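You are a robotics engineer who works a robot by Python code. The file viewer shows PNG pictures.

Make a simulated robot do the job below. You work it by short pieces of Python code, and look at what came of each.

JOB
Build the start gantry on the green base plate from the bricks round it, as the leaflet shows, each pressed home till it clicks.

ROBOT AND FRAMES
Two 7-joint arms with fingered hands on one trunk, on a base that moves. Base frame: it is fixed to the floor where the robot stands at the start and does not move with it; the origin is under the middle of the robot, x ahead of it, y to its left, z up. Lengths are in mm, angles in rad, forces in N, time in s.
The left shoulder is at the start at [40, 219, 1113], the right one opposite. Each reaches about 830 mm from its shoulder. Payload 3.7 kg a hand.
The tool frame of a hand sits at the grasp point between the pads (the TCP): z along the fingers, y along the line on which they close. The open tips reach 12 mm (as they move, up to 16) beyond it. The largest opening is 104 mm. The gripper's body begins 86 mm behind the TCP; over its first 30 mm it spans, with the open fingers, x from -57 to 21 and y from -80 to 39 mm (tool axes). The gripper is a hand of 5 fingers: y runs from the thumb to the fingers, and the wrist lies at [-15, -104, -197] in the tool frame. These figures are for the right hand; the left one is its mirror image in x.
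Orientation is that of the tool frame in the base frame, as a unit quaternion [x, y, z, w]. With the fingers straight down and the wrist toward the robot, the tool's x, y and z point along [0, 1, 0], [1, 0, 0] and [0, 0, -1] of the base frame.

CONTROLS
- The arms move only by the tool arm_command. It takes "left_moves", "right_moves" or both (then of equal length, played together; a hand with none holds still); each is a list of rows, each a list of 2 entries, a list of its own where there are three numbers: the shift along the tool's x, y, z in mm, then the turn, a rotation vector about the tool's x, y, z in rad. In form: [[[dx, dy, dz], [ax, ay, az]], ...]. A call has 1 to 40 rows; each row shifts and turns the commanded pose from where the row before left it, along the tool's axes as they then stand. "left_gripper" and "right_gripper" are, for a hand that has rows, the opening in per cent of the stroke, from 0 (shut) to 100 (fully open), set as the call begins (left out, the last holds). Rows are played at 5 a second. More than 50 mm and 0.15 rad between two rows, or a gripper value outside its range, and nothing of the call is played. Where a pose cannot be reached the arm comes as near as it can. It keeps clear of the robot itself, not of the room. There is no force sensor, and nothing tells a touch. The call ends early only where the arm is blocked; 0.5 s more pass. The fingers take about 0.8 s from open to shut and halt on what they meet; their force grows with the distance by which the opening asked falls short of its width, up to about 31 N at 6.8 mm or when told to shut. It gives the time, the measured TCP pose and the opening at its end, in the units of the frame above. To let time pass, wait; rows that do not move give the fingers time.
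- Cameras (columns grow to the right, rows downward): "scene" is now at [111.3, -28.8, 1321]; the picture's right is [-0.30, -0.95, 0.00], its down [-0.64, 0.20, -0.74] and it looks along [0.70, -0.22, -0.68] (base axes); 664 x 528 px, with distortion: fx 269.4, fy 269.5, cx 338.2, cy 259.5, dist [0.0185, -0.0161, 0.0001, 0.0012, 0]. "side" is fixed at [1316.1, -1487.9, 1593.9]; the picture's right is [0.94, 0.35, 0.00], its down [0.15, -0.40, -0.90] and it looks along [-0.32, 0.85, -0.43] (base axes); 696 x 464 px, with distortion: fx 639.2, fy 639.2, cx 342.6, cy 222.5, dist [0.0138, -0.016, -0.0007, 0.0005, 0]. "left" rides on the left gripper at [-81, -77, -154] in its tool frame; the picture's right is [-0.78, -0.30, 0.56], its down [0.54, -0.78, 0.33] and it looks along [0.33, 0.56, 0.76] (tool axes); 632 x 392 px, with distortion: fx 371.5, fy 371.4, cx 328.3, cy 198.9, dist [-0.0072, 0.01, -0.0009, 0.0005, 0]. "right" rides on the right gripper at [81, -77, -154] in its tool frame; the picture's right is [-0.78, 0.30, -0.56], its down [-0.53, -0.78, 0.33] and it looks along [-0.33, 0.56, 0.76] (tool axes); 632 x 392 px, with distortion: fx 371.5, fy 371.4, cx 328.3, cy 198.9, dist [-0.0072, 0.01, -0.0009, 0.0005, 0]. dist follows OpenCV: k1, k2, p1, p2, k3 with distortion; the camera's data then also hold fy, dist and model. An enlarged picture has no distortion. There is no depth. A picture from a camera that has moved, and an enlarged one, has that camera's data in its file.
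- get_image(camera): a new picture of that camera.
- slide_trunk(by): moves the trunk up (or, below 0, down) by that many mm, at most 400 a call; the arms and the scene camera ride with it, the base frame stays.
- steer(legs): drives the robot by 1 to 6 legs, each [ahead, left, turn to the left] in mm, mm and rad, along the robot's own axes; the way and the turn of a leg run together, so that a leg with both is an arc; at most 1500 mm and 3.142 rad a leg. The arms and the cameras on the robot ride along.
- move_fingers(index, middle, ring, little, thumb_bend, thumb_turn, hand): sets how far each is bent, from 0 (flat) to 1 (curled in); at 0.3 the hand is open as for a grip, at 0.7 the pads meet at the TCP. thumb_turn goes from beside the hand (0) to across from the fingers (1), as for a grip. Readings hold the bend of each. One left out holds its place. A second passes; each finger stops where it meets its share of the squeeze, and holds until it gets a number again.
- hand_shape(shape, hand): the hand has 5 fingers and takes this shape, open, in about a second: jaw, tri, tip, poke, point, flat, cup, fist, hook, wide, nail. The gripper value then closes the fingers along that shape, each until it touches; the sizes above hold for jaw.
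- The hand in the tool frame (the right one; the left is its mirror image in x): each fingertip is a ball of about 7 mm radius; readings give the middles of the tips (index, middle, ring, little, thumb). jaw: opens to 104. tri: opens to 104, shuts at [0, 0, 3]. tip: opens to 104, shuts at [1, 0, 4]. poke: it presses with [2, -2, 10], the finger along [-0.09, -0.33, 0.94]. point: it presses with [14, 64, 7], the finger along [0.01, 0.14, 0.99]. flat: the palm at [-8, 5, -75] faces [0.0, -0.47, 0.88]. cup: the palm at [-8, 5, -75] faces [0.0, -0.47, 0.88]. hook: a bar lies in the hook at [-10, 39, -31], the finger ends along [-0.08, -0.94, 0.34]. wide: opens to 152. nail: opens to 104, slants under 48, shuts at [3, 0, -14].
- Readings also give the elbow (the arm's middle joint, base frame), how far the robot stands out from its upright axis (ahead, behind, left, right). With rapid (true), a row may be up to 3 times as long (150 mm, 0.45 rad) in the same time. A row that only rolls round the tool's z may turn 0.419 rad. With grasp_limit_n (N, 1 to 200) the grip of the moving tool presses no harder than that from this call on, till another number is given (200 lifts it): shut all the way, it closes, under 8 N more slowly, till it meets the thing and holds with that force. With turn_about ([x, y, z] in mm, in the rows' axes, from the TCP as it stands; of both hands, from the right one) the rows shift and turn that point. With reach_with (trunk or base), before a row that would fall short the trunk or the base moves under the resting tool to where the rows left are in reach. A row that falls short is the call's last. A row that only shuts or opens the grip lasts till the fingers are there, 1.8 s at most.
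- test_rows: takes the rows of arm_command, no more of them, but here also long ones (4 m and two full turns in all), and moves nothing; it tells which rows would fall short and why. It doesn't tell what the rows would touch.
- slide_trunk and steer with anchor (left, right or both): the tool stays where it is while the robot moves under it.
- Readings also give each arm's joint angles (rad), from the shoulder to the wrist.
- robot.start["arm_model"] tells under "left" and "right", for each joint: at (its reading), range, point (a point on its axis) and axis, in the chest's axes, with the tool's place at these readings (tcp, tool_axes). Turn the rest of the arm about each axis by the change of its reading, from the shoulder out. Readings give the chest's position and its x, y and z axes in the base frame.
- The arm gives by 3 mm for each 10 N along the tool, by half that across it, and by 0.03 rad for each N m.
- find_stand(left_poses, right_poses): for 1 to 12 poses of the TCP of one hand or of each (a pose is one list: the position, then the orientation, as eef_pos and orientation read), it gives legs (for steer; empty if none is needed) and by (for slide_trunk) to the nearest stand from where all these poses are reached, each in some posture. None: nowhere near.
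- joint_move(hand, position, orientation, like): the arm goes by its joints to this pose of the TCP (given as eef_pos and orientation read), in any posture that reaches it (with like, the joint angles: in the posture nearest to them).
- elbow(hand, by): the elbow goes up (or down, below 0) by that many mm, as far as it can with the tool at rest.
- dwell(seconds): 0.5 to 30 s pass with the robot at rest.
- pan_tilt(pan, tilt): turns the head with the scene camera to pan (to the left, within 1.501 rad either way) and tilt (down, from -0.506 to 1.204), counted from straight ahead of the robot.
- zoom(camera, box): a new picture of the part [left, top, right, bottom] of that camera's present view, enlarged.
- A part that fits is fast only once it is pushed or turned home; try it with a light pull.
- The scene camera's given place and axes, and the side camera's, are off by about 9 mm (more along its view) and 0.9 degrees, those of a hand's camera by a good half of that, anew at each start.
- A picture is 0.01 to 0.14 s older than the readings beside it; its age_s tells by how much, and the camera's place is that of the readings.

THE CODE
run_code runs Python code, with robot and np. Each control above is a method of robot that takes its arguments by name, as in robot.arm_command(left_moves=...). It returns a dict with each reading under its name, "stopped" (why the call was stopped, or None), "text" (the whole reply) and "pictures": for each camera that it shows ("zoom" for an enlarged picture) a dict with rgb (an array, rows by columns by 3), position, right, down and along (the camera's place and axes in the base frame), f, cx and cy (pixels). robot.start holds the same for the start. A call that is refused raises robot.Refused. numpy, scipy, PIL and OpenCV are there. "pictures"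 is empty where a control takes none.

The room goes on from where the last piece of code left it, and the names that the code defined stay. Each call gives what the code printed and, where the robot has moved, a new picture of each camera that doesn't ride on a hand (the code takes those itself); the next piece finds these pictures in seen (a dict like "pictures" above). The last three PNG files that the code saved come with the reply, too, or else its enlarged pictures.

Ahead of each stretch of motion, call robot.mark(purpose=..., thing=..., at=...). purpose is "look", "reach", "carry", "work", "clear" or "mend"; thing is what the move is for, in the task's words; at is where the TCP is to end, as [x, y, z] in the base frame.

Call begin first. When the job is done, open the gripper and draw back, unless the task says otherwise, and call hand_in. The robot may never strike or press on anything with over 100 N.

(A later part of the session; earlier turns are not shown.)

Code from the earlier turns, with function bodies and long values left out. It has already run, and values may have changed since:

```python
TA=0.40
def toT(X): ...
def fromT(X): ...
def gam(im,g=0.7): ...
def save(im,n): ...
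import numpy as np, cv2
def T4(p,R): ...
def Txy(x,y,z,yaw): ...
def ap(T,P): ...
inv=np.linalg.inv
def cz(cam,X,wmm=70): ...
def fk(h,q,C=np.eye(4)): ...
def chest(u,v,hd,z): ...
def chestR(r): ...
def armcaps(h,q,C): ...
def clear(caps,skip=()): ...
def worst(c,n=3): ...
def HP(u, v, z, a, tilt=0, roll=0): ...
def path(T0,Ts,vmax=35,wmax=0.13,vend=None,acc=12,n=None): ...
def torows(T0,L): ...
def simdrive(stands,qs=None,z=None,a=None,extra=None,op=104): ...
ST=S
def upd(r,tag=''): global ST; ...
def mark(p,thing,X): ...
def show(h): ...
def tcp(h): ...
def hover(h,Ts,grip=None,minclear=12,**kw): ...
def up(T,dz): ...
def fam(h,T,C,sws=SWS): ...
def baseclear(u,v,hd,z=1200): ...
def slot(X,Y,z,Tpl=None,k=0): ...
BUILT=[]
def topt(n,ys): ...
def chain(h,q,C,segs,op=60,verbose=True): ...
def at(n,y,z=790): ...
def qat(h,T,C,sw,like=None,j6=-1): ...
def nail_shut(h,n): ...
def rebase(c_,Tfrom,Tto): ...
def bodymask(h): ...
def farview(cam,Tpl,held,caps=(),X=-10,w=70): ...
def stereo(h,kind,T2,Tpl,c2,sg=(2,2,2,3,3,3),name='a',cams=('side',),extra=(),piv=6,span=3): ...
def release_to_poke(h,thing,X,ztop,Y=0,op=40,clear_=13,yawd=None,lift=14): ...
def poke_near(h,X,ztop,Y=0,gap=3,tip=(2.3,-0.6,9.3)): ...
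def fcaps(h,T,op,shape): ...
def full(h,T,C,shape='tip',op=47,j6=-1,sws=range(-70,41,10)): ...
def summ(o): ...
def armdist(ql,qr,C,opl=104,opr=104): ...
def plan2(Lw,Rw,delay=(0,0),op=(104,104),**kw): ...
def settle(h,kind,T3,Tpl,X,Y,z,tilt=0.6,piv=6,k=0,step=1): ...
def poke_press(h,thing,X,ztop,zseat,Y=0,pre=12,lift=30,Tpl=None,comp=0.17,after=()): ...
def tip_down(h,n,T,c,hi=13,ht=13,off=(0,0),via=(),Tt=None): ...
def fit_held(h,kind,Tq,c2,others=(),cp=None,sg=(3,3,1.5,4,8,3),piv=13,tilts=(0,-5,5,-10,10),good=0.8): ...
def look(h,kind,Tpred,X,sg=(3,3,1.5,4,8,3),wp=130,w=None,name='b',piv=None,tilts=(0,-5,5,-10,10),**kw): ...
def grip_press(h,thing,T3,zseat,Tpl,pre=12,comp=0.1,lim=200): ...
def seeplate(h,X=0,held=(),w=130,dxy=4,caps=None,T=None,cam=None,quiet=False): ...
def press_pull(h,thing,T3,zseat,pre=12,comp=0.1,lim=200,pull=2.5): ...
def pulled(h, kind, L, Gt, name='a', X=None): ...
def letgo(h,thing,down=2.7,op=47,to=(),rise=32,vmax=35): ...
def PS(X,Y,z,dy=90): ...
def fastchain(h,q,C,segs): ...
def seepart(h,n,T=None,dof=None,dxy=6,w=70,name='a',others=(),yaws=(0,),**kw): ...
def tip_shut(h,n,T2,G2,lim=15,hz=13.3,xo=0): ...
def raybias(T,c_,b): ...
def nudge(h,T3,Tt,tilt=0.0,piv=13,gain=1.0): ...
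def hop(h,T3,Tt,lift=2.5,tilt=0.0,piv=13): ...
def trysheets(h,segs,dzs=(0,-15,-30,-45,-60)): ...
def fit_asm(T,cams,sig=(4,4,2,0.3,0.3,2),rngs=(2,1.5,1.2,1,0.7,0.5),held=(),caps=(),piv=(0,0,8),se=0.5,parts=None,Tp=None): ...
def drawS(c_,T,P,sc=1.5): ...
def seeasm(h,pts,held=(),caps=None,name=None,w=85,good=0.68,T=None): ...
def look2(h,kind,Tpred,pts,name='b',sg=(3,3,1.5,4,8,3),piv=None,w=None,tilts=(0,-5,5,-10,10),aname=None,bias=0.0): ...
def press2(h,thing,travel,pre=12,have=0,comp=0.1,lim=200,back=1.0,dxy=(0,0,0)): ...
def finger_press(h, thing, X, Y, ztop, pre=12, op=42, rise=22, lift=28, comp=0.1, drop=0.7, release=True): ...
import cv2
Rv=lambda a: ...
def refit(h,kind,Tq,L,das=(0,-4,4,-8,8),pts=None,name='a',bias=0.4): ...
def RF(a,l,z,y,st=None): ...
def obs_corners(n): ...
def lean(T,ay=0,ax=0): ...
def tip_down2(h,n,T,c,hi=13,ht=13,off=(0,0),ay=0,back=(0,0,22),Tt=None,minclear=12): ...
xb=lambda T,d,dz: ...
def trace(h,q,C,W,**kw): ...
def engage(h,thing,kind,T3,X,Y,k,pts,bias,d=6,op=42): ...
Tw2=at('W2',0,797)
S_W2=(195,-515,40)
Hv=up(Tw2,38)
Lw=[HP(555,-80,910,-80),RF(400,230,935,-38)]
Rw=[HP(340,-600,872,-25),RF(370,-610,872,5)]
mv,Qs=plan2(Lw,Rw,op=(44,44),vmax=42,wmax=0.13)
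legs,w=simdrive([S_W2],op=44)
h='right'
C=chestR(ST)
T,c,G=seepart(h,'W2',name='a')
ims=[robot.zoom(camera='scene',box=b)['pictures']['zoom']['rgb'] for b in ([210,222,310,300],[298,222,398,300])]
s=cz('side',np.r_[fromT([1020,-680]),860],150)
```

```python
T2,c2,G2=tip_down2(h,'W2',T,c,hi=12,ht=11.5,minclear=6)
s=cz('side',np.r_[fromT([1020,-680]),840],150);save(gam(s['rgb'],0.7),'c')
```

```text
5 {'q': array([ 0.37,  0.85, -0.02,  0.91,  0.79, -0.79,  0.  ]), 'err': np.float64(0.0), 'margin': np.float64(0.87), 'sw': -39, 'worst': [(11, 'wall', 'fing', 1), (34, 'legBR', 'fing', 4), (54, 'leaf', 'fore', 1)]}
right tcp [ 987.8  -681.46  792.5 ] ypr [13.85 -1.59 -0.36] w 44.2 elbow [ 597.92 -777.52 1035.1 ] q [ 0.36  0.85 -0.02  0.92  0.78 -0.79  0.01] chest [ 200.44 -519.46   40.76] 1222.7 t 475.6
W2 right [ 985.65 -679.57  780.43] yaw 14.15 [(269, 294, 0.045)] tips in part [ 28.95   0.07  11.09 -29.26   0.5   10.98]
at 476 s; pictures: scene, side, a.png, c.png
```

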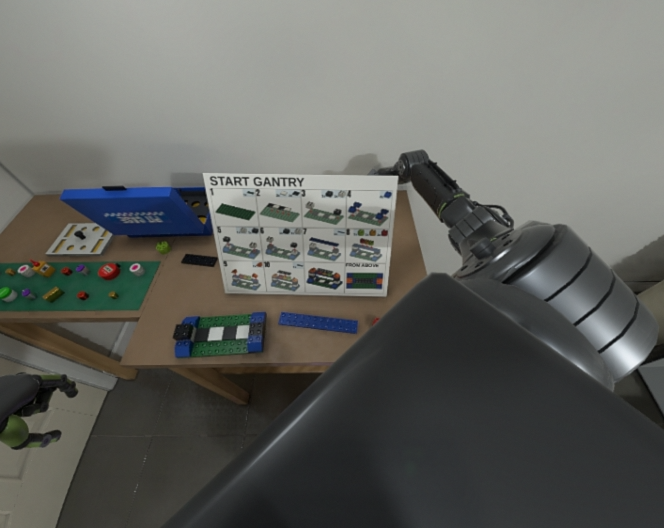

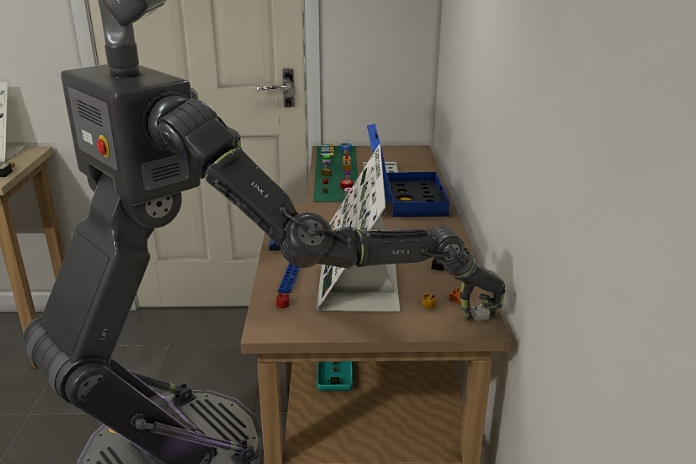

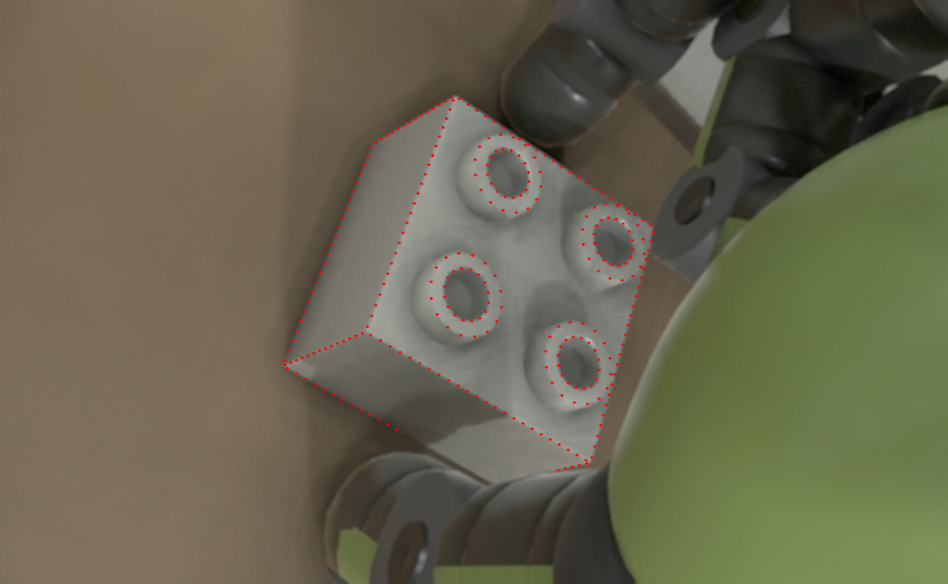

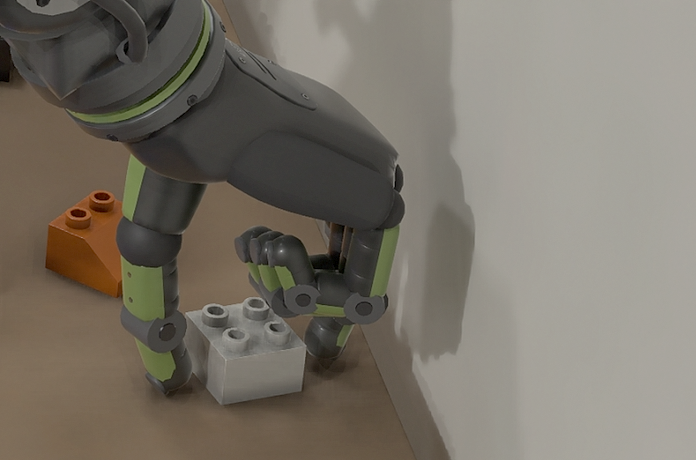

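```python
T3,c3,Gp=tip_shut(h,'W2',T2,G2,lim=15,hz=11.3,xo=0)
Gs=inv(tcp(h))@T3;T0=tcp(h);C=chestR(ST);q0=np.array(ST['right_joint angles']);print(np.array(ST['right_fingertips'])[[0,4]])
Th=slot(80,0,25.6+13,k=2)@inv(Gs);print(toT(Th[:3,3]),np.degrees(np.arctan2(Th[1,1],Th[0,1])-TA))
yb=lambda T,d,dz:T4(T[:3,3]+d*np.array([T[0,1],T[1,1],0])+[0,0,dz],T[:3,:3])
W1_=[yb(T0,-3,14),HP(940,-735,840,30),HP(740,-770,850,70),HP(600,-735,850,100),HP(565,-620,850,110),HP(550,-470,855,100),up(Th,18),Th]
trysheets(h,[('direct',W1_)],dzs=(0,-20,-40,-60));chain(h,q0,C,[('direct',W1_)],op=35)
Wo=[yb(T0,-3,14),HP(940,-730,845,26),HP(885,-745,872,45)];qe=chain(h,q0,C,[('out',Wo)],op=35)
for st in [(150,-480,5),(130,-420,0),(160,-520,10)]:
    Cx=chest(st[0],st[1],np.radians(st[2]),1222);print(st,simdrive([st],qs={'right':qe,'left':np.array(ST['left_joint angles'])},op=44)[1][:3],toT(fk(h,qe,Cx)[0][:3,3]))
    for k in (1,2):
        Tk=slot(80,0,25.6+13,k=k)@inv(Gs);a=np.degrees(np.arctan2(Tk[1,1],Tk[0,1])-TA)
        chain(h,qe,Cx,[('in %d'%a,[HP(560,-750,880,max(a*0.7,15)),HP(550,-480,870,max(a,15)),up(Tk,18),Tk])],op=35)
```

```text
corr [ 0.15 -0.28  0.27] w 27.0
W2 right [ 986.35 -679.32  780.84] yaw 14.19 [(237, 262, 0.067)] tips in part [ 18.34   0.17  10.7  -22.45  -0.68   9.75]
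[[  0.5  18.9   4. ]
 [ -0.6 -21.9   3.8]]
[ 531.92 -324.14  833.54] 91.65537925559892
0 sw -38 [('direct', 'J1', 0.15, 'j6', 0.82, 'sw', -61)]
-20 sw -54 [('direct', 'J4', 0.2, 'j6', 0.91, 'sw', -73)]
-40 sw -90 [('direct', 'J6', 0.02, 'j6', 1.04, 'sw', -102)]
-60 sw -90 [('direct', 'J6', 0.02, 'j6', 1.04, 'sw', -102)]
direct   26 [ 0.14  0.39 -0.51  2.06  0.58 -1.3  -0.21] err 0.1 mg 0.16 sw -61 [(13, 'wall', 'fing', 0), (34, 'leaf', 'fing', 14)]
out      8 [-0.32  1.07  0.47  1.33  1.44 -1.01 -0.61] err 0.1 mg 0.84 sw -22 [(13, 'wall', 'fing', 0), (44, 'legBR', 'fing', 0)]
(150, -480, 5) [(68, 'leaf', 'r_cam', 0.0), (69, 'legFR', 'base', 0.0), (81, 'table', 'r_fing', 0.0)] [  574.22 -1063.26   872.43]
in 1     22 [ 0.34 -0.22 -1.01  1.59 -0.42 -1.62  1.02] err 0.1 mg 0.17 sw -79 [(58, 'leaf', 'fing', 11), (109, 'supR', 'fing', 12)]
in 91    22 [ 0.6   0.05 -0.92  1.51  0.87 -1.25 -0.57] err 0.0 mg 0.45 sw -58 [(52, 'leaf', 'fing', 11), (100, 'supR', 'palm', 13)]
(130, -420, 0) [(68, 'leaf', 'r_cam', 0.0), (69, 'legFR', 'base', 0.0), (81, 'table', 'r_fing', 0.0)] [  501.77 -1038.01   872.43]
in 1     22 [ 0.35 -0.12 -1.    1.68 -0.32 -1.59  0.93] err 0.0 mg 0.28 sw -75 [(53, 'leaf', 'fing', 11), (104, 'supR', 'fing', 12)]
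in 91    23 [ 0.62  0.1  -0.88  1.5   0.97 -1.29 -0.71] err 0.0 mg 0.5 sw -57 [(47, 'leaf', 'fing', 11), (96, 'supR', 'fing', 13)]
(160, -520, 10) [(68, 'leaf', 'r_cam', 0.0), (69, 'legFR', 'base', 0.0), (81, 'table', 'r_fing', 0.0)] [  633.44 -1064.06   872.43]
in 1     22 [ 0.34 -0.28 -0.99  1.51 -0.48 -1.63  1.07] err 0.1 mg 0.11 sw -82 [(61, 'leaf', 'fing', 11), (112, 'supR', 'fing', 12)]
in 91    22 [ 0.6   0.03 -0.92  1.51  0.8  -1.23 -0.48] err 0.1 mg 0.43 sw -59 [(55, 'leaf', 'fing', 11), (102, 'supR', 'palm', 13)]
at 477 s; pictures: scene, side, a.png
```

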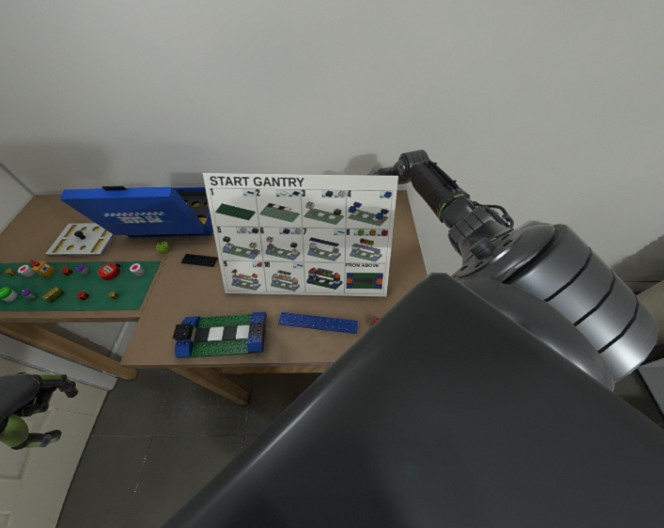

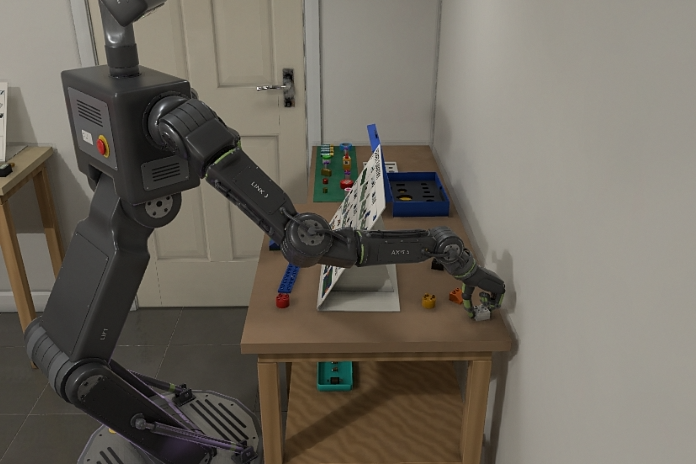

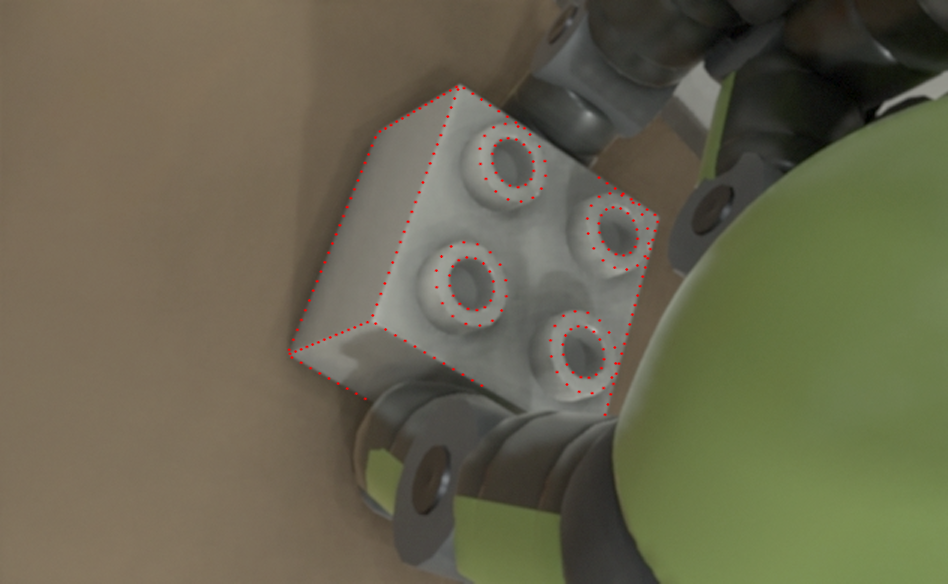

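```python
W=[yb(T0,-3,14),HP(940,-735,840,30),HP(750,-765,848,72),HP(605,-730,848,103),HP(565,-620,848,112),HP(552,-470,856,102),up(Th,16),Th]
trysheets(h,[('direct',W)],dzs=(0,))
L=path(T0,W,vmax=42,wmax=0.13,acc=9);r=robot.test_rows(right_moves=torows(T0,L));print(r['text'][:400])
```

```text
0 sw -38 [('direct', 'J1', 0.19, 'j6', 0.82, 'sw', -61)]
every row is in reach
right fingertips at the last pose, as now bent (base frame): [[609.0, -75.0, 826.0], [627.0, -93.0, 882.0], [643.0, -90.0, 890.0], [653.0, -86.0, 896.0], [626.0, -112.0, 826.0]]
at 477 s; pictures: scene, side
```

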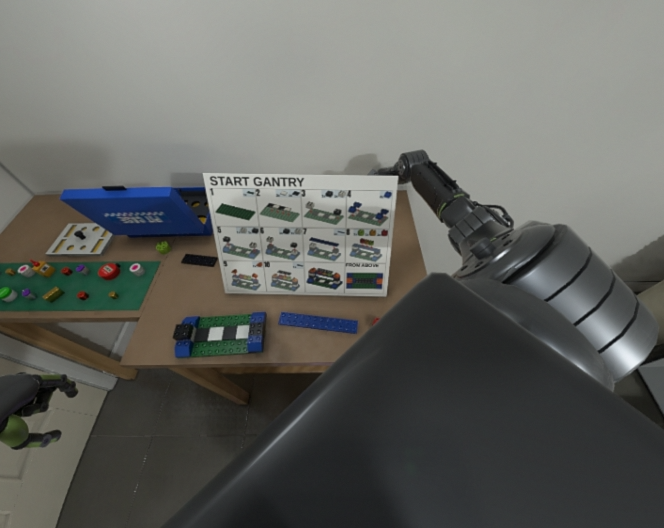

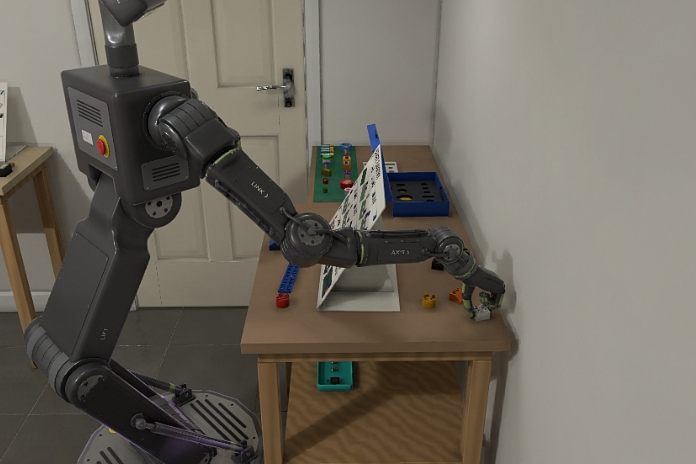

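```python
mark('carry','white brick',up(Th,-13)[:3,3])
hover(h,W,vmax=42,wmax=0.13,acc=9,minclear=10)
ptsR=[(80,-20,22),(10,-20,8)]
T2,Tpl,c2=look2(h,'brick',tcp(h)@Gs,ptsR,aname='a',bias=0.9)
```

```text
sim 27 {'q': array([ 0.14,  0.39, -0.51,  2.06,  0.58, -1.3 , -0.21]), 'err': np.float64(0.1), 'margin': np.float64(0.19), 'sw': -61, 'worst': [(13, 'wall', 'fing', 0), (33, 'leaf', 'fing', 15), (43, 'legBR', 'fing', 0)]}
right tcp [ 530.07 -324.    828.4 ] ypr [91.94 -1.67 -0.95] w 27.1 elbow [ 459.97 -697.81  919.2 ] q [ 0.08  0.3  -0.42  2.07  0.54 -1.35 -0.32] chest [ 198.79 -516.92   40.76] 1220.8 t 483.5
asm right [ 529.12 -242.21  778.55] yaw -87.96 tilt [0.01 0.04] [(470, 623, 0.097), (650, 919, 0.088)] sd [0.1  0.06 0.2  0.03]
brick [(220, 262, 0.068)] in plate [80.96 -1.72 34.99  0.28  0.09  0.05] tips in plate [ 61.9  -2.1  45.9 103.5  -1.7  46.2]
at 484 s; pictures: scene, side, a.png, b.png
```

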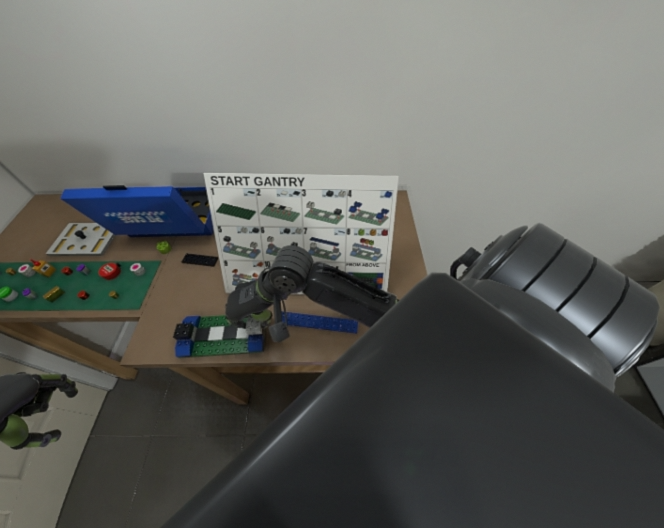

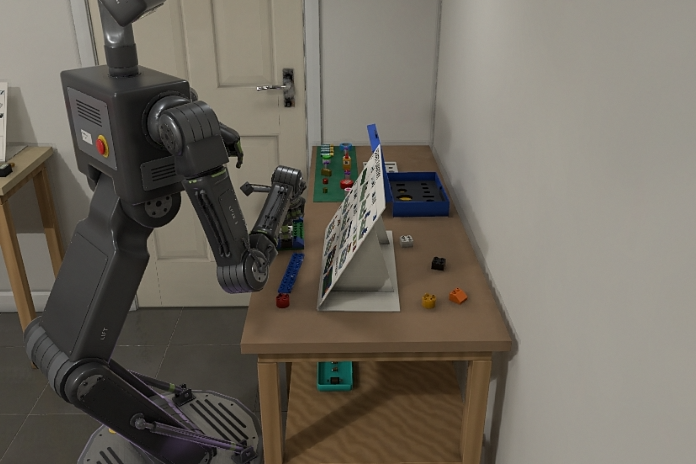

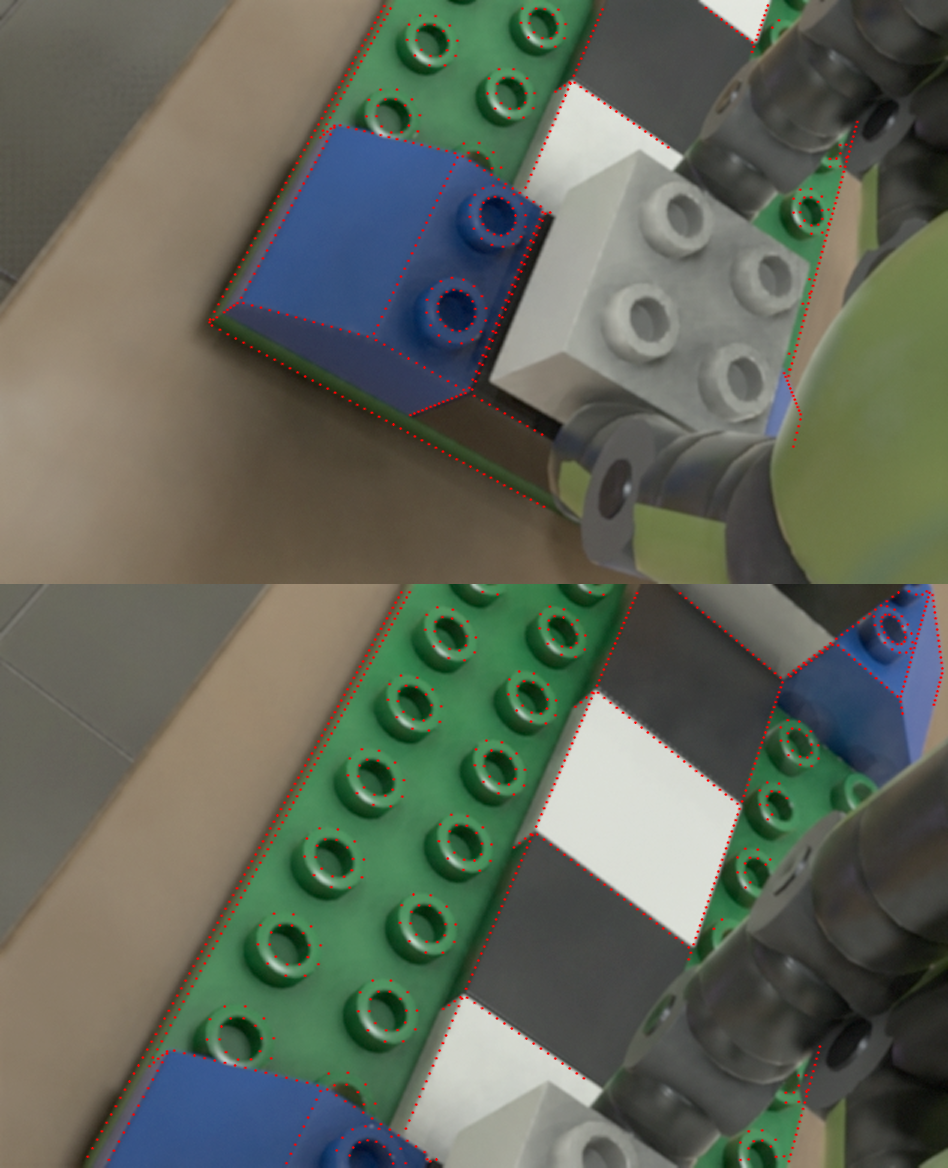

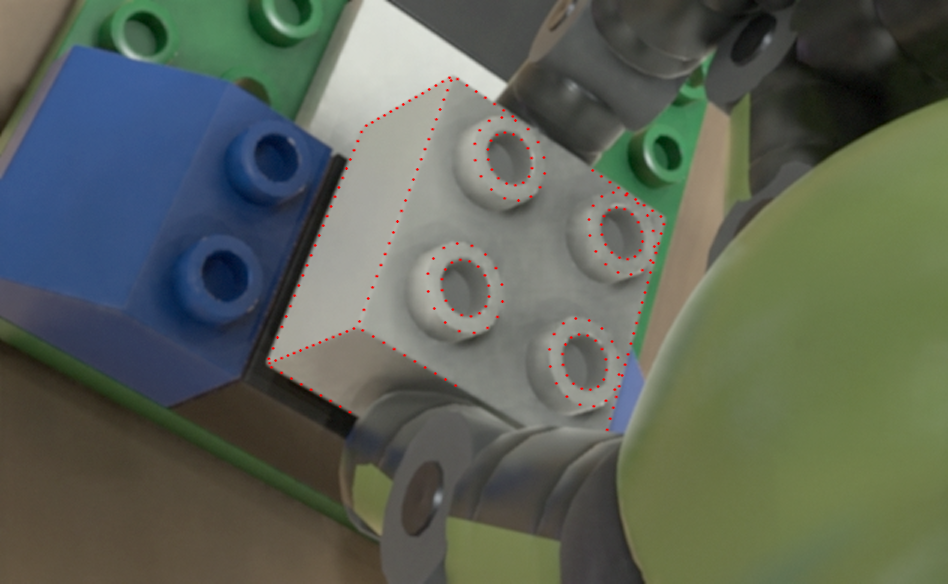

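```python
Tq=settle(h,'brick',T2,Tpl,80,0,25.6+3.2,tilt=0.6,piv=11,k=2)
T3,Tpl,c2=look2(h,'brick',Tq,ptsR,bias=0.9)
```

```text
move [-1.69  0.79  6.24  0.06  0.17  0.05]
right tcp [ 532.82 -324.94  823.1 ] ypr [91.93 -1.68 -0.37] w 27.1 elbow [ 463.14 -698.28  917.4 ] q [ 0.08  0.3  -0.42  2.05  0.55 -1.33 -0.33] chest [ 198.76 -517.01   40.76] 1220.9 t 484.6
asm right [ 528.55 -243.74  780.41] yaw -88.01 tilt [0.1  0.03] [(489, 645, 0.124), (672, 918, 0.096)] sd [0.1  0.06 0.2  0.03]
brick [(221, 262, 0.079)] in plate [81.13  0.21 29.1  -0.14  0.33  0.13] tips in plate [ 62.2  -0.2  40.  103.8   0.3  40.4]
at 485 s; pictures: scene, side, b.png
```

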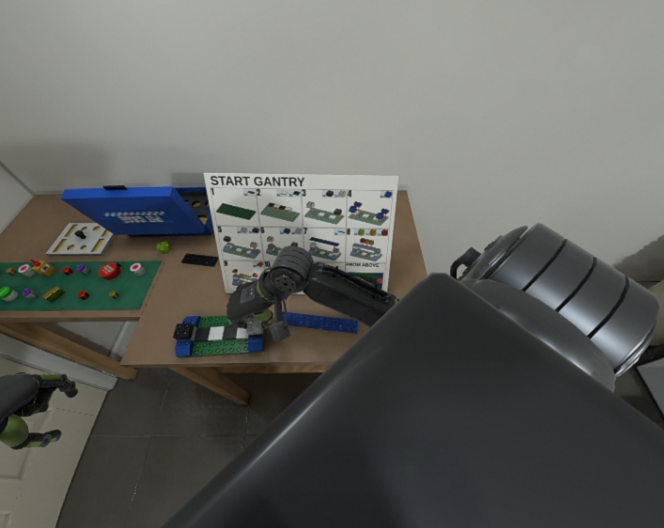

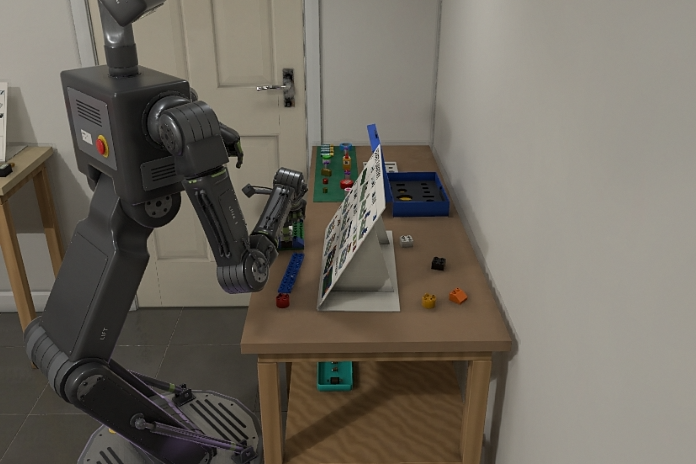

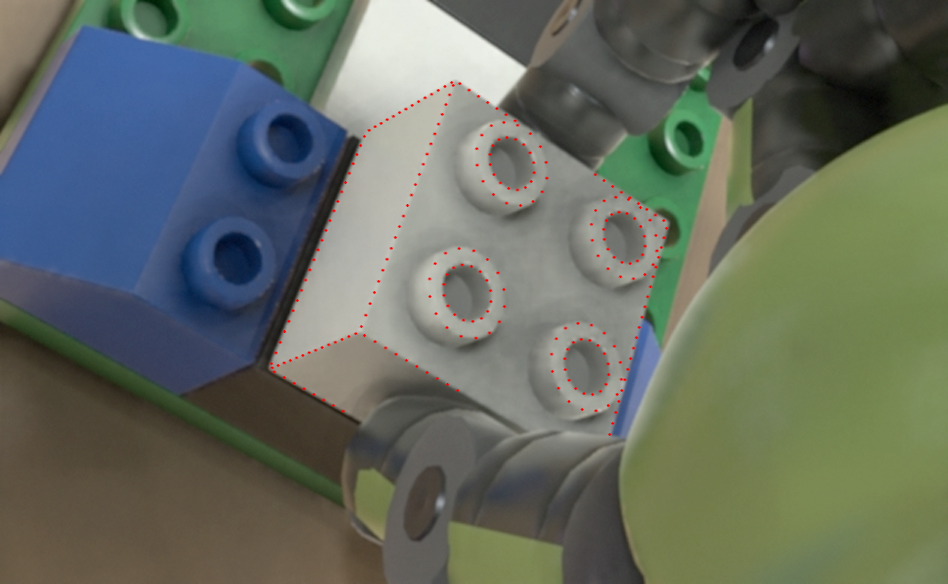

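```python
Tt=slot(79.85,0.15,29.1-1.0,Tpl,k=2)
Tq=hop(h,T3,Tt,lift=2.2,tilt=0.0,piv=11)
T3,Tpl,c2=look2(h,'brick',Tq,ptsR,bias=0.9)
```

```text
move [ 0.1   1.31  1.04  0.   -0.    0.13]
right tcp [ 534.14 -323.11  821.5 ] ypr [91.32 -1.7  -0.25] w 27.1 elbow [ 460.09 -695.47  918.8 ] q [ 0.08  0.3  -0.42  2.05  0.54 -1.33 -0.32] chest [ 198.76 -517.01   40.76] 1220.9 t 485.7
asm right [ 528.7  -242.81  779.48] yaw -87.96 tilt [-0.04  0.11] [(475, 628, 0.114), (653, 922, 0.087)] sd [0.1  0.06 0.2  0.03]
brick [(215, 262, 0.073)] in plate [78.48  1.21 29.19 -0.2  -0.05 -0.33] tips in plate [ 59.7   0.8  39.9 101.3   0.9  40.2]
at 486 s; pictures: scene, side, b.png
```

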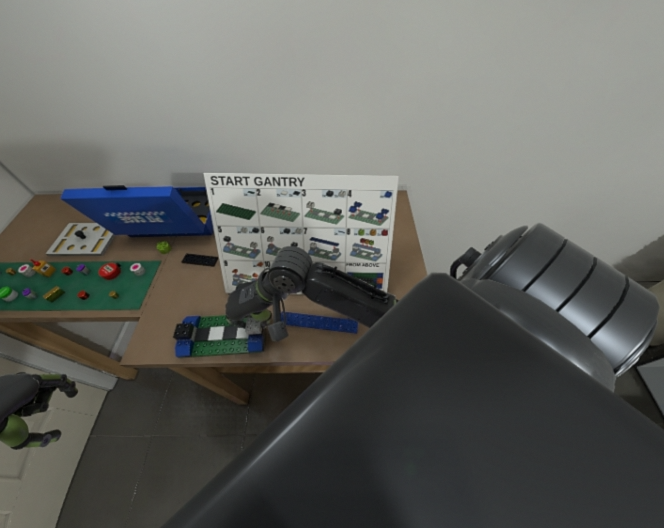

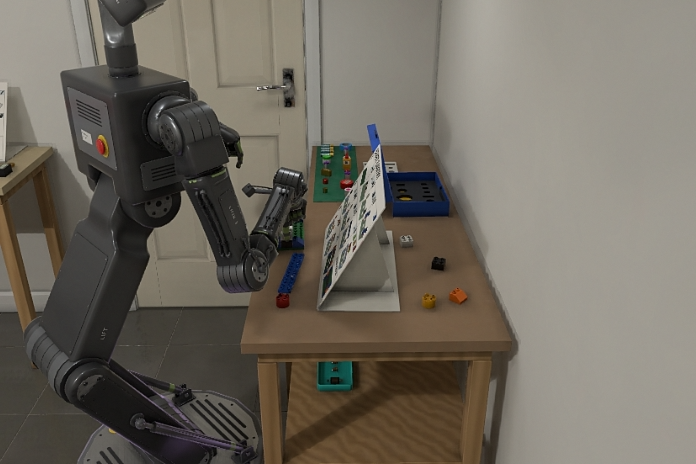

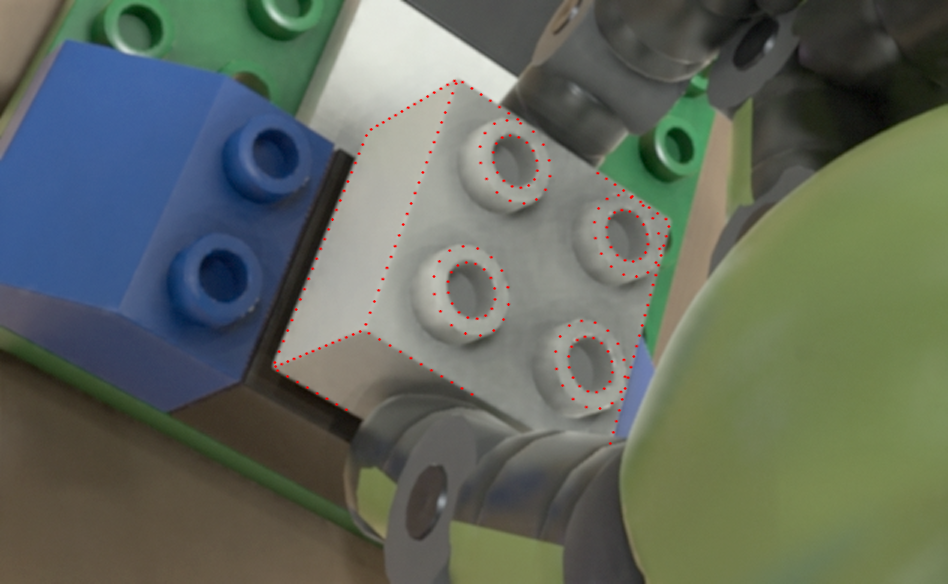

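```python
Tt=slot(79.6,0.4,29.19,Tpl,k=2)
Tq=hop(h,T3,Tt,lift=2.2,tilt=0.0,piv=11)
T3,Tpl,c2=look2(h,'brick',Tq,ptsR,bias=0.9)
```

```text
move [ 0.82 -1.14 -0.04 -0.    0.01 -0.33]
right tcp [ 532.57 -324.51  822.7 ] ypr [91.91 -1.34 -0.3 ] w 27.1 elbow [ 461.69 -697.34  918.3 ] q [ 0.08  0.3  -0.42  2.05  0.55 -1.33 -0.32] chest [ 198.85 -517.05   40.75] 1220.9 t 486.9
asm right [ 528.45 -243.    780.98] yaw -88.14 tilt [-0.01  0.07] [(491, 641, 0.108), (646, 896, 0.098)] sd [0.1  0.06 0.19 0.03]
brick [(215, 261, 0.075)] in plate [79.86  0.37 28.58  0.46 -0.19  0.03] tips in plate [ 61.   -0.3  39.1 102.6   0.3  39.6]
at 487 s; pictures: scene, side, b.png
```

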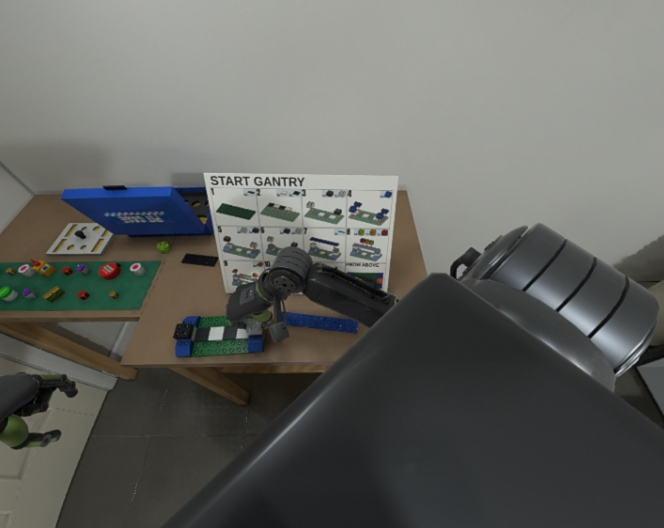

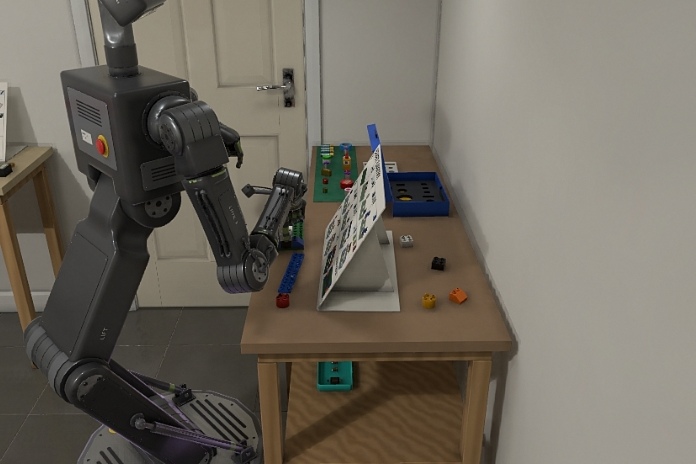

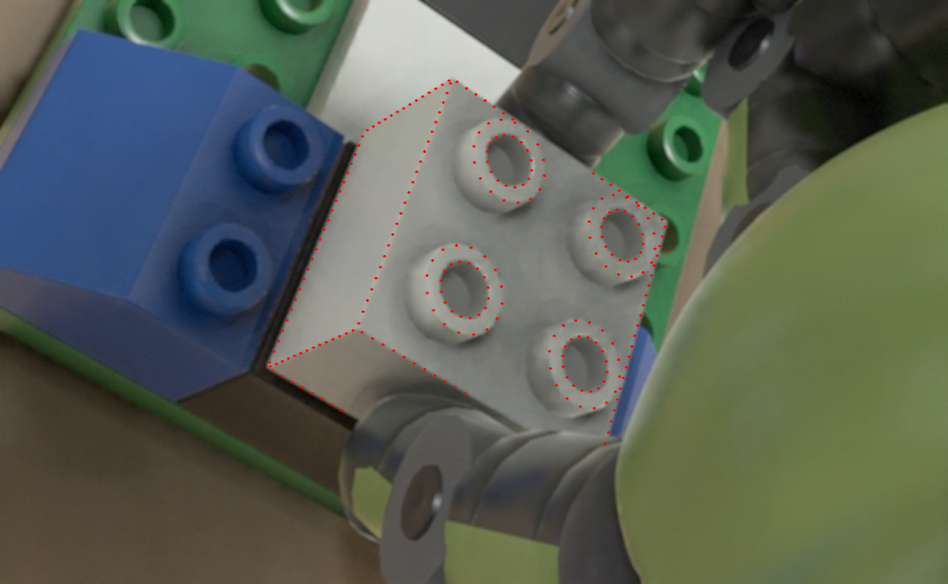

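```python
T3,Tpl,c2=engage(h,'white brick','brick',T3,80,0,2,ptsR,0.4)
```

```text
went 2.2979067513598466
right tcp [ 532.62 -324.64  819.9 ] ypr [91.91 -1.48 -0.21] w 44.4 elbow [ 462.08 -699.24  916.8 ] q [ 0.07  0.3  -0.42  2.04  0.55 -1.32 -0.33] chest [ 198.79 -516.92   40.76] 1220.8 t 489.2
asm right [ 527.73 -243.2   779.58] yaw -88.40 tilt [0.1  0.09] [(484, 676, 0.104), (686, 918, 0.099)] sd [0.1  0.06 0.19 0.03]
brick [(259, 314, 0.074)] in plate [80.03  0.17 28.21 -1.13  0.3   0.04] tips in plate [ 51.7   1.4  36.8 112.1   1.4  35.9]
at 489 s; pictures: scene, side, a.png
```

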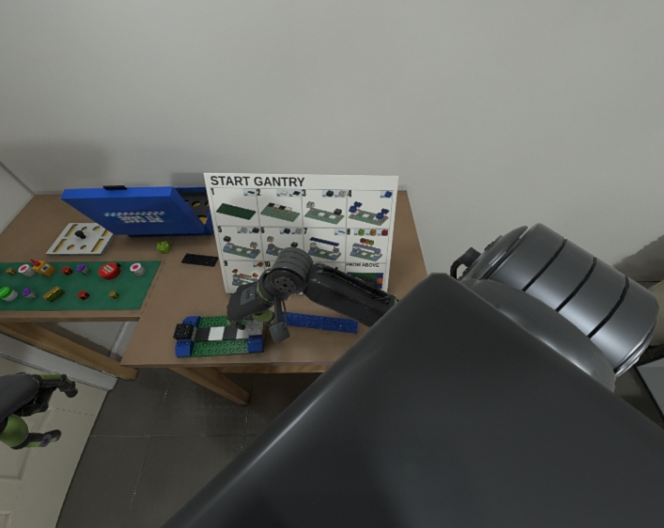

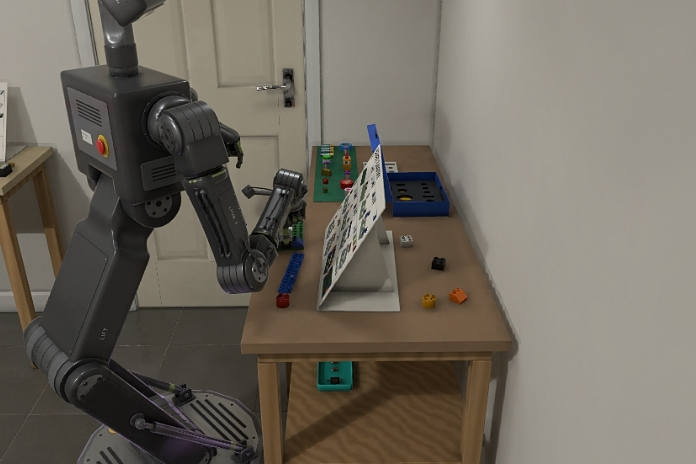

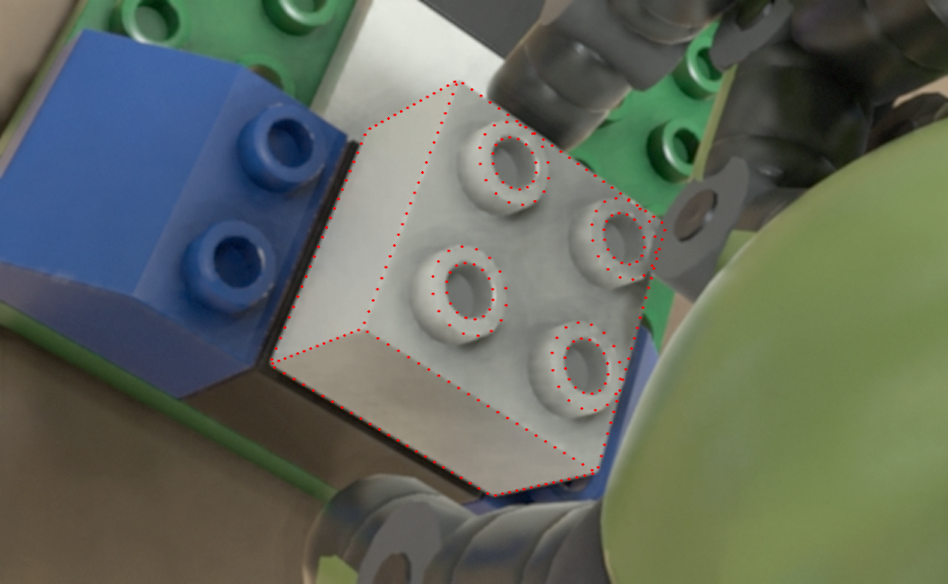

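```python
finger_press(h,'white brick',80,-0.5,44.8,pre=13,release=False,lift=20,drop=0.0,rise=28)
T3,Tpl,c2=refit(h,'brick',slot(80,0,25.7,k=2),Txy(80,0,25.6,np.pi),pts=ptsR,bias=0.4)
cA=cz(h,ap(Tpl,[96,-10,22]),40);save(gam(cA['rgb'],0.6),'b')
```

```text
16 0.33
right tcp [ 532.15 -350.93  856.4 ] ypr [91.79 -0.26 -0.41] w 43.9 elbow [ 472.38 -706.2   925.4 ] q [ 0.08  0.35 -0.38  2.19  0.59 -1.47 -0.27] chest [ 198.85 -517.05   40.76] 1220.7 t 492.8
asm right [ 528.32 -243.58  779.78] yaw -88.35 tilt [0.07 0.06] [(617, 775, 0.105), (751, 983, 0.094)] sd [0.1  0.05 0.18 0.03]
brick [(224, 239, 0.045)] in plate [79.9   0.37 25.27  0.34  0.22 -0.11] tips in plate [ 78.9  -0.2  74.2 139.3  -0.3  74.7]
at 493 s; pictures: scene, side, a.png, b.png
```

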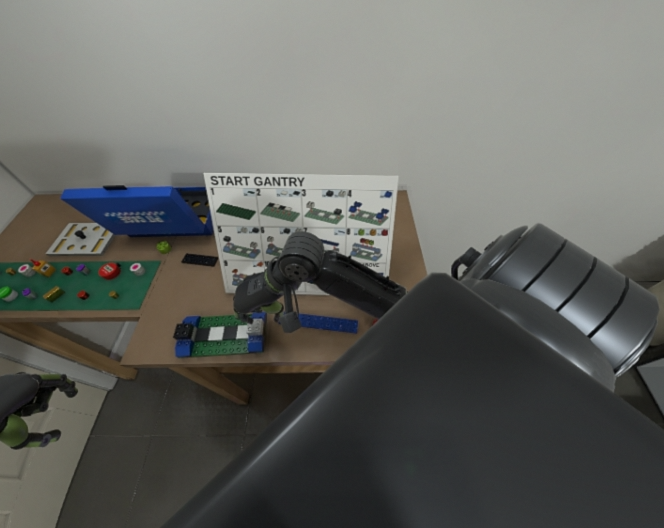

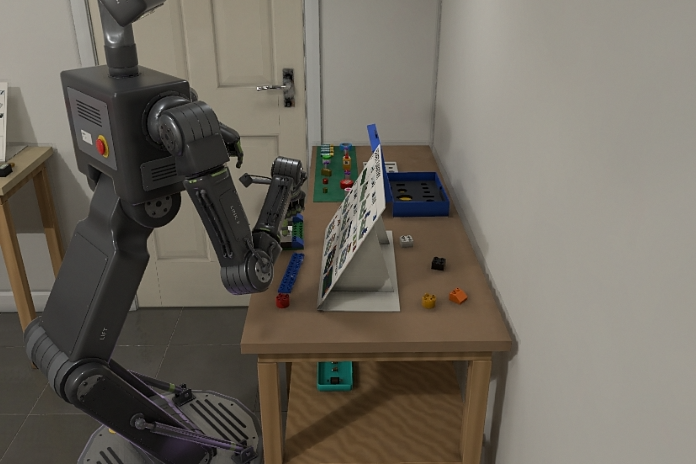

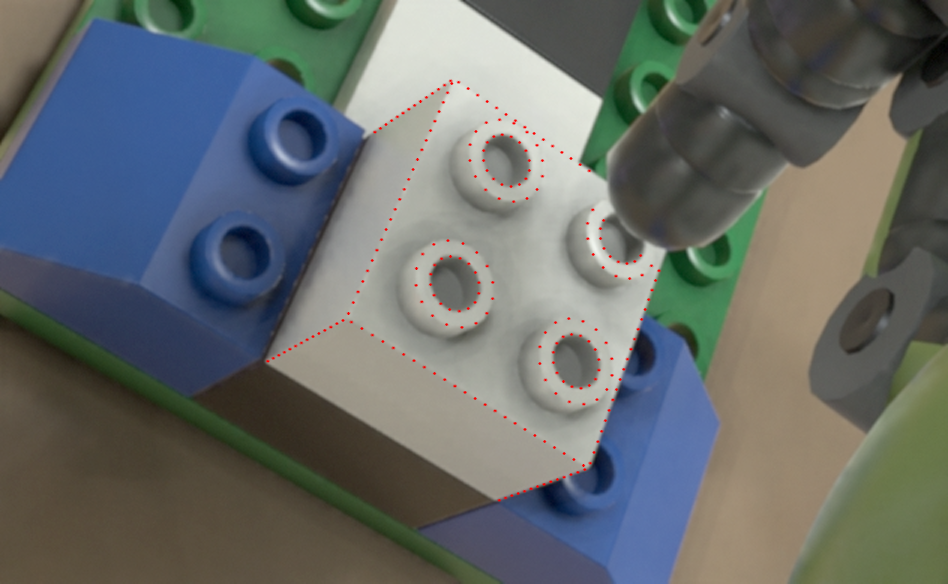

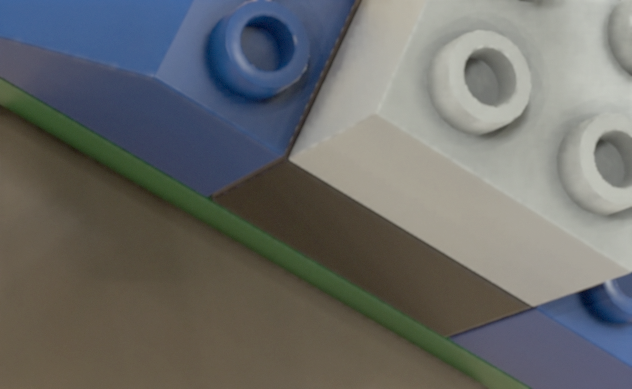

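```python
BUILT.append(('W2',Txy(80,0,25.6,np.pi)))
Tk=at('K2',90,797);Tw=at('W3',90,797)
for nm,Tt_,us,hs in (('K2',Tk,(280,320,360,400),(95,105,115)),('W3',Tw,(420,460,500,540),(115,125,135))):
  for u in us:
    for hd in hs:
        v=-980
        while baseclear(u,v,hd,1222)<65: v-=10
        row=[]
        for z in (1222,1120):
            Cx=chest(u,v,np.radians(hd),z);F=fam('right',Tt_,Cx)
            if F is None or F['d']>596: row.append(None);continue
            lf=[worst(clear([c_ for c_ in armcaps('right',qat('right',Tt_,Cx,sw),Cx) if c_[0] not in('cam','palm')]),1)[0][0] for sw in(-50,-30,-10,10)]
            row.append((round(F['d']),lf))
        if any(row): print(nm,(u,v,hd),row)
```

```text
K2 (280, -1000, 95) [None, (584, [38, 43, 43, 41])]
K2 (280, -990, 105) [(595, [3, 11, 18, 23]), (564, [41, 48, 47, 45])]
K2 (280, -990, 115) [(591, [-4, 4, 12, 18]), (559, [34, 41, 40, 37])]
K2 (320, -1010, 95) [(595, [25, 34, 40, 44]), (564, [61, 66, 67, 65])]
K2 (320, -1020, 105) [(586, [25, 34, 41, 46]), (554, [60, 65, 66, 64])]
K2 (320, -1010, 115) [(573, [22, 32, 40, 46]), (540, [56, 62, 62, 60])]
K2 (360, -1040, 95) [(592, [41, 50, 56, 59]), (561, [74, 77, 77, 77])]
K2 (360, -1040, 105) [(574, [45, 55, 62, 67]), (542, [76, 77, 77, 77])]
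K2 (360, -1040, 115) [(564, [42, 51, 59, 65]), (531, [72, 77, 77, 77])]
K2 (400, -1050, 95) [(578, [61, 71, 77, 77]), (546, [77, 77, 77, 78])]
K2 (400, -1050, 105) [(558, [64, 74, 77, 78]), (525, [77, 77, 77, 78])]
K2 (400, -1050, 115) [(545, [60, 71, 77, 77]), (511, [77, 77, 77, 78])]
W3 (420, -1050, 115) [None, (591, [-3, 11, 14, 16])]
W3 (420, -1060, 125) [None, (587, [-10, 4, 7, 10])]
W3 (420, -1050, 135) [None, (576, [-16, 1, 4, 7])]
W3 (460, -1060, 115) [None, (582, [27, 42, 46, 49])]
W3 (460, -1060, 125) [None, (567, [28, 45, 49, 53])]
W3 (460, -1060, 135) [(593, [-28, -18, -1, 18]), (561, [17, 35, 38, 42])]
W3 (500, -1060, 115) [None, (566, [57, 57, 58, 58])]
W3 (500, -1060, 125) [(581, [8, 27, 47, 57]), (549, [57, 57, 58, 58])]
W3 (500, -1060, 135) [(573, [0, 18, 39, 56]), (541, [52, 57, 57, 58])]
W3 (540, -1060, 115) [(584, [36, 57, 58, 58]), (552, [57, 58, 54, 53])]
W3 (540, -1060, 125) [(566, [39, 57, 58, 59]), (533, [57, 58, 51, 51])]
W3 (540, -1060, 135) [(556, [32, 53, 58, 58]), (523, [57, 58, 59, 60])]
at 493 s; pictures: none, as the robot has not moved
```

```python
C=chestR(ST);q0=np.array(ST['right_joint angles']);ql=np.array(ST['left_joint angles'])
def inRF(T,st):
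    C_=chest(st[0],st[1],np.radians(st[2]),ST['chest position'][2]);return chestR(ST)@inv(C_)@T
S_K=(350,-1040,102);C2=chest(S_K[0],S_K[1],np.radians(S_K[2]),1221)
Hk=up(Tk,36);Hk[:3,3]-=Hk[:3,1]*12
for arr in (HP(900,-690,868,100),HP(900,-670,868,105),HP(890,-690,868,112)):
    Ttr=inRF(arr,S_K);print('travel',toT(Ttr[:3,3]),np.degrees(np.arctan2(Ttr[1,1],Ttr[0,1])-TA))
    W=[HP(552,-480,858,102),HP(565,-620,850,112),HP(612,-740,852,100),Ttr]
    trysheets(h,[('out',W)],dzs=(0,));qe=chain(h,q0,C,[('out',W)],op=44)
    print(simdrive([(150,-800,70),S_K],qs={'right':qe,'left':ql},op=44)[1]);print(simdrive([S_K],qs={'right':qe,'left':ql},op=44)[1])
    chain(h,qe,C2,[('in',[HP(925,-580,858,82),Hk]),('dn',[Tk])],op=44)
```

```text
travel [ 770.17 -831.27  868.2 ] 38.75491010315011
0 sw -66 [('out', 'J1', 0.19, 'j6', 1.03, 'sw', -20)]
out      21 [-0.84  0.77  0.98  1.66  1.43 -1.04 -0.62] err 0.1 mg 0.19 sw -20 [(27, 'leaf', 'fing', 9), (97, 'supR', 'palm', 6)]
[(49, 'wall', 'r_wr', 2.0), (57, 'legFR', 'base', 1.58), (76, 'table', 'r_fing', 2.0), (118, 'legBR', 'r_fing', 2.0), (122, 'leaf', 'r_cam', 2.0)]
[(29, 'legFR', 'base', 0.67), (49, 'wall', 'r_wr', 1.0), (76, 'table', 'r_fing', 1.0), (118, 'legBR', 'r_fing', 1.0), (122, 'leaf', 'r_cam', 1.0)]
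in       9 [ 0.29  1.03 -0.07  0.95  0.94 -0.83  0.1 ] err 0.1 mg 0.33 sw -27 [(32, 'leaf', 'cam', 7), (49, 'wall', 'wr', 0)]
dn       3 [ 0.43  0.94 -0.12  0.73  0.94 -0.74 -0.05] err 0.0 mg 0.69 sw -32 [(37, 'leaf', 'cam', 0), (59, 'wall', 'fing', 2)]
travel [ 787.7  -821.65  868.19] 43.75491138457543
0 sw -66 [('out', 'J1', 0.18, 'j6', 1.05, 'sw', -19)]
out      21 [-0.78  0.84  0.94  1.58  1.48 -1.07 -0.71] err 0.1 mg 0.19 sw -20 [(31, 'leaf', 'fing', 9), (97, 'supR', 'palm', 6)]
[(41, 'wall', 'r_wr', 2.0), (57, 'legFR', 'base', 1.58), (76, 'table', 'r_fing', 2.0), (114, 'leaf', 'r_cam', 2.0), (114, 'supR', 'r_fing', 2.0)]
[(29, 'legFR', 'base', 0.67), (41, 'wall', 'r_wr', 1.0), (76, 'table', 'r_fing', 1.0), (114, 'leaf', 'r_cam', 1.0), (114, 'supR', 'r_fing', 1.0)]
in       9 [ 0.29  1.03 -0.08  0.95  0.95 -0.82  0.11] err 0.1 mg 0.38 sw -26 [(32, 'leaf', 'cam', 7), (42, 'wall', 'wr', 0)]
dn       3 [ 0.43  0.94 -0.13  0.73  0.95 -0.74 -0.04] err 0.0 mg 0.69 sw -32 [(37, 'leaf', 'cam', 0), (59, 'wall', 'fing', 2)]
travel [ 765.36 -822.51  868.2 ] 50.754914148656816
0 sw -66 [('out', 'J1', 0.18, 'j6', 1.12, 'sw', -19)]
out      20 [-0.82  0.81  0.97  1.6   1.55 -1.13 -0.86] err 0.1 mg 0.19 sw -20 [(31, 'leaf', 'fing', 9), (97, 'supR', 'palm', 6)]
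[(40, 'wall', 'r_wr', 2.0), (57, 'legFR', 'base', 1.58), (76, 'table', 'r_fing', 2.0), (115, 'supR', 'r_fing', 2.0), (119, 'legBR', 'r_fing', 2.0)]
[(29, 'legFR', 'base', 0.67), (40, 'wall', 'r_wr', 1.0), (76, 'table', 'r_fing', 1.0), (115, 'supR', 'r_fing', 1.0), (119, 'legBR', 'r_fing', 1.0)]
in       10 [ 0.29  1.04 -0.08  0.95  0.95 -0.82  0.11] err 0.1 mg 0.34 sw -26 [(32, 'leaf', 'cam', 8), (41, 'wall', 'wr', 0)]
dn       3 [ 0.43  0.94 -0.13  0.73  0.95 -0.74 -0.04] err 0.0 mg 0.69 sw -32 [(37, 'leaf', 'cam', 0), (59, 'wall', 'fing', 2)]
at 493 s; pictures: none, as the robot has not moved
```

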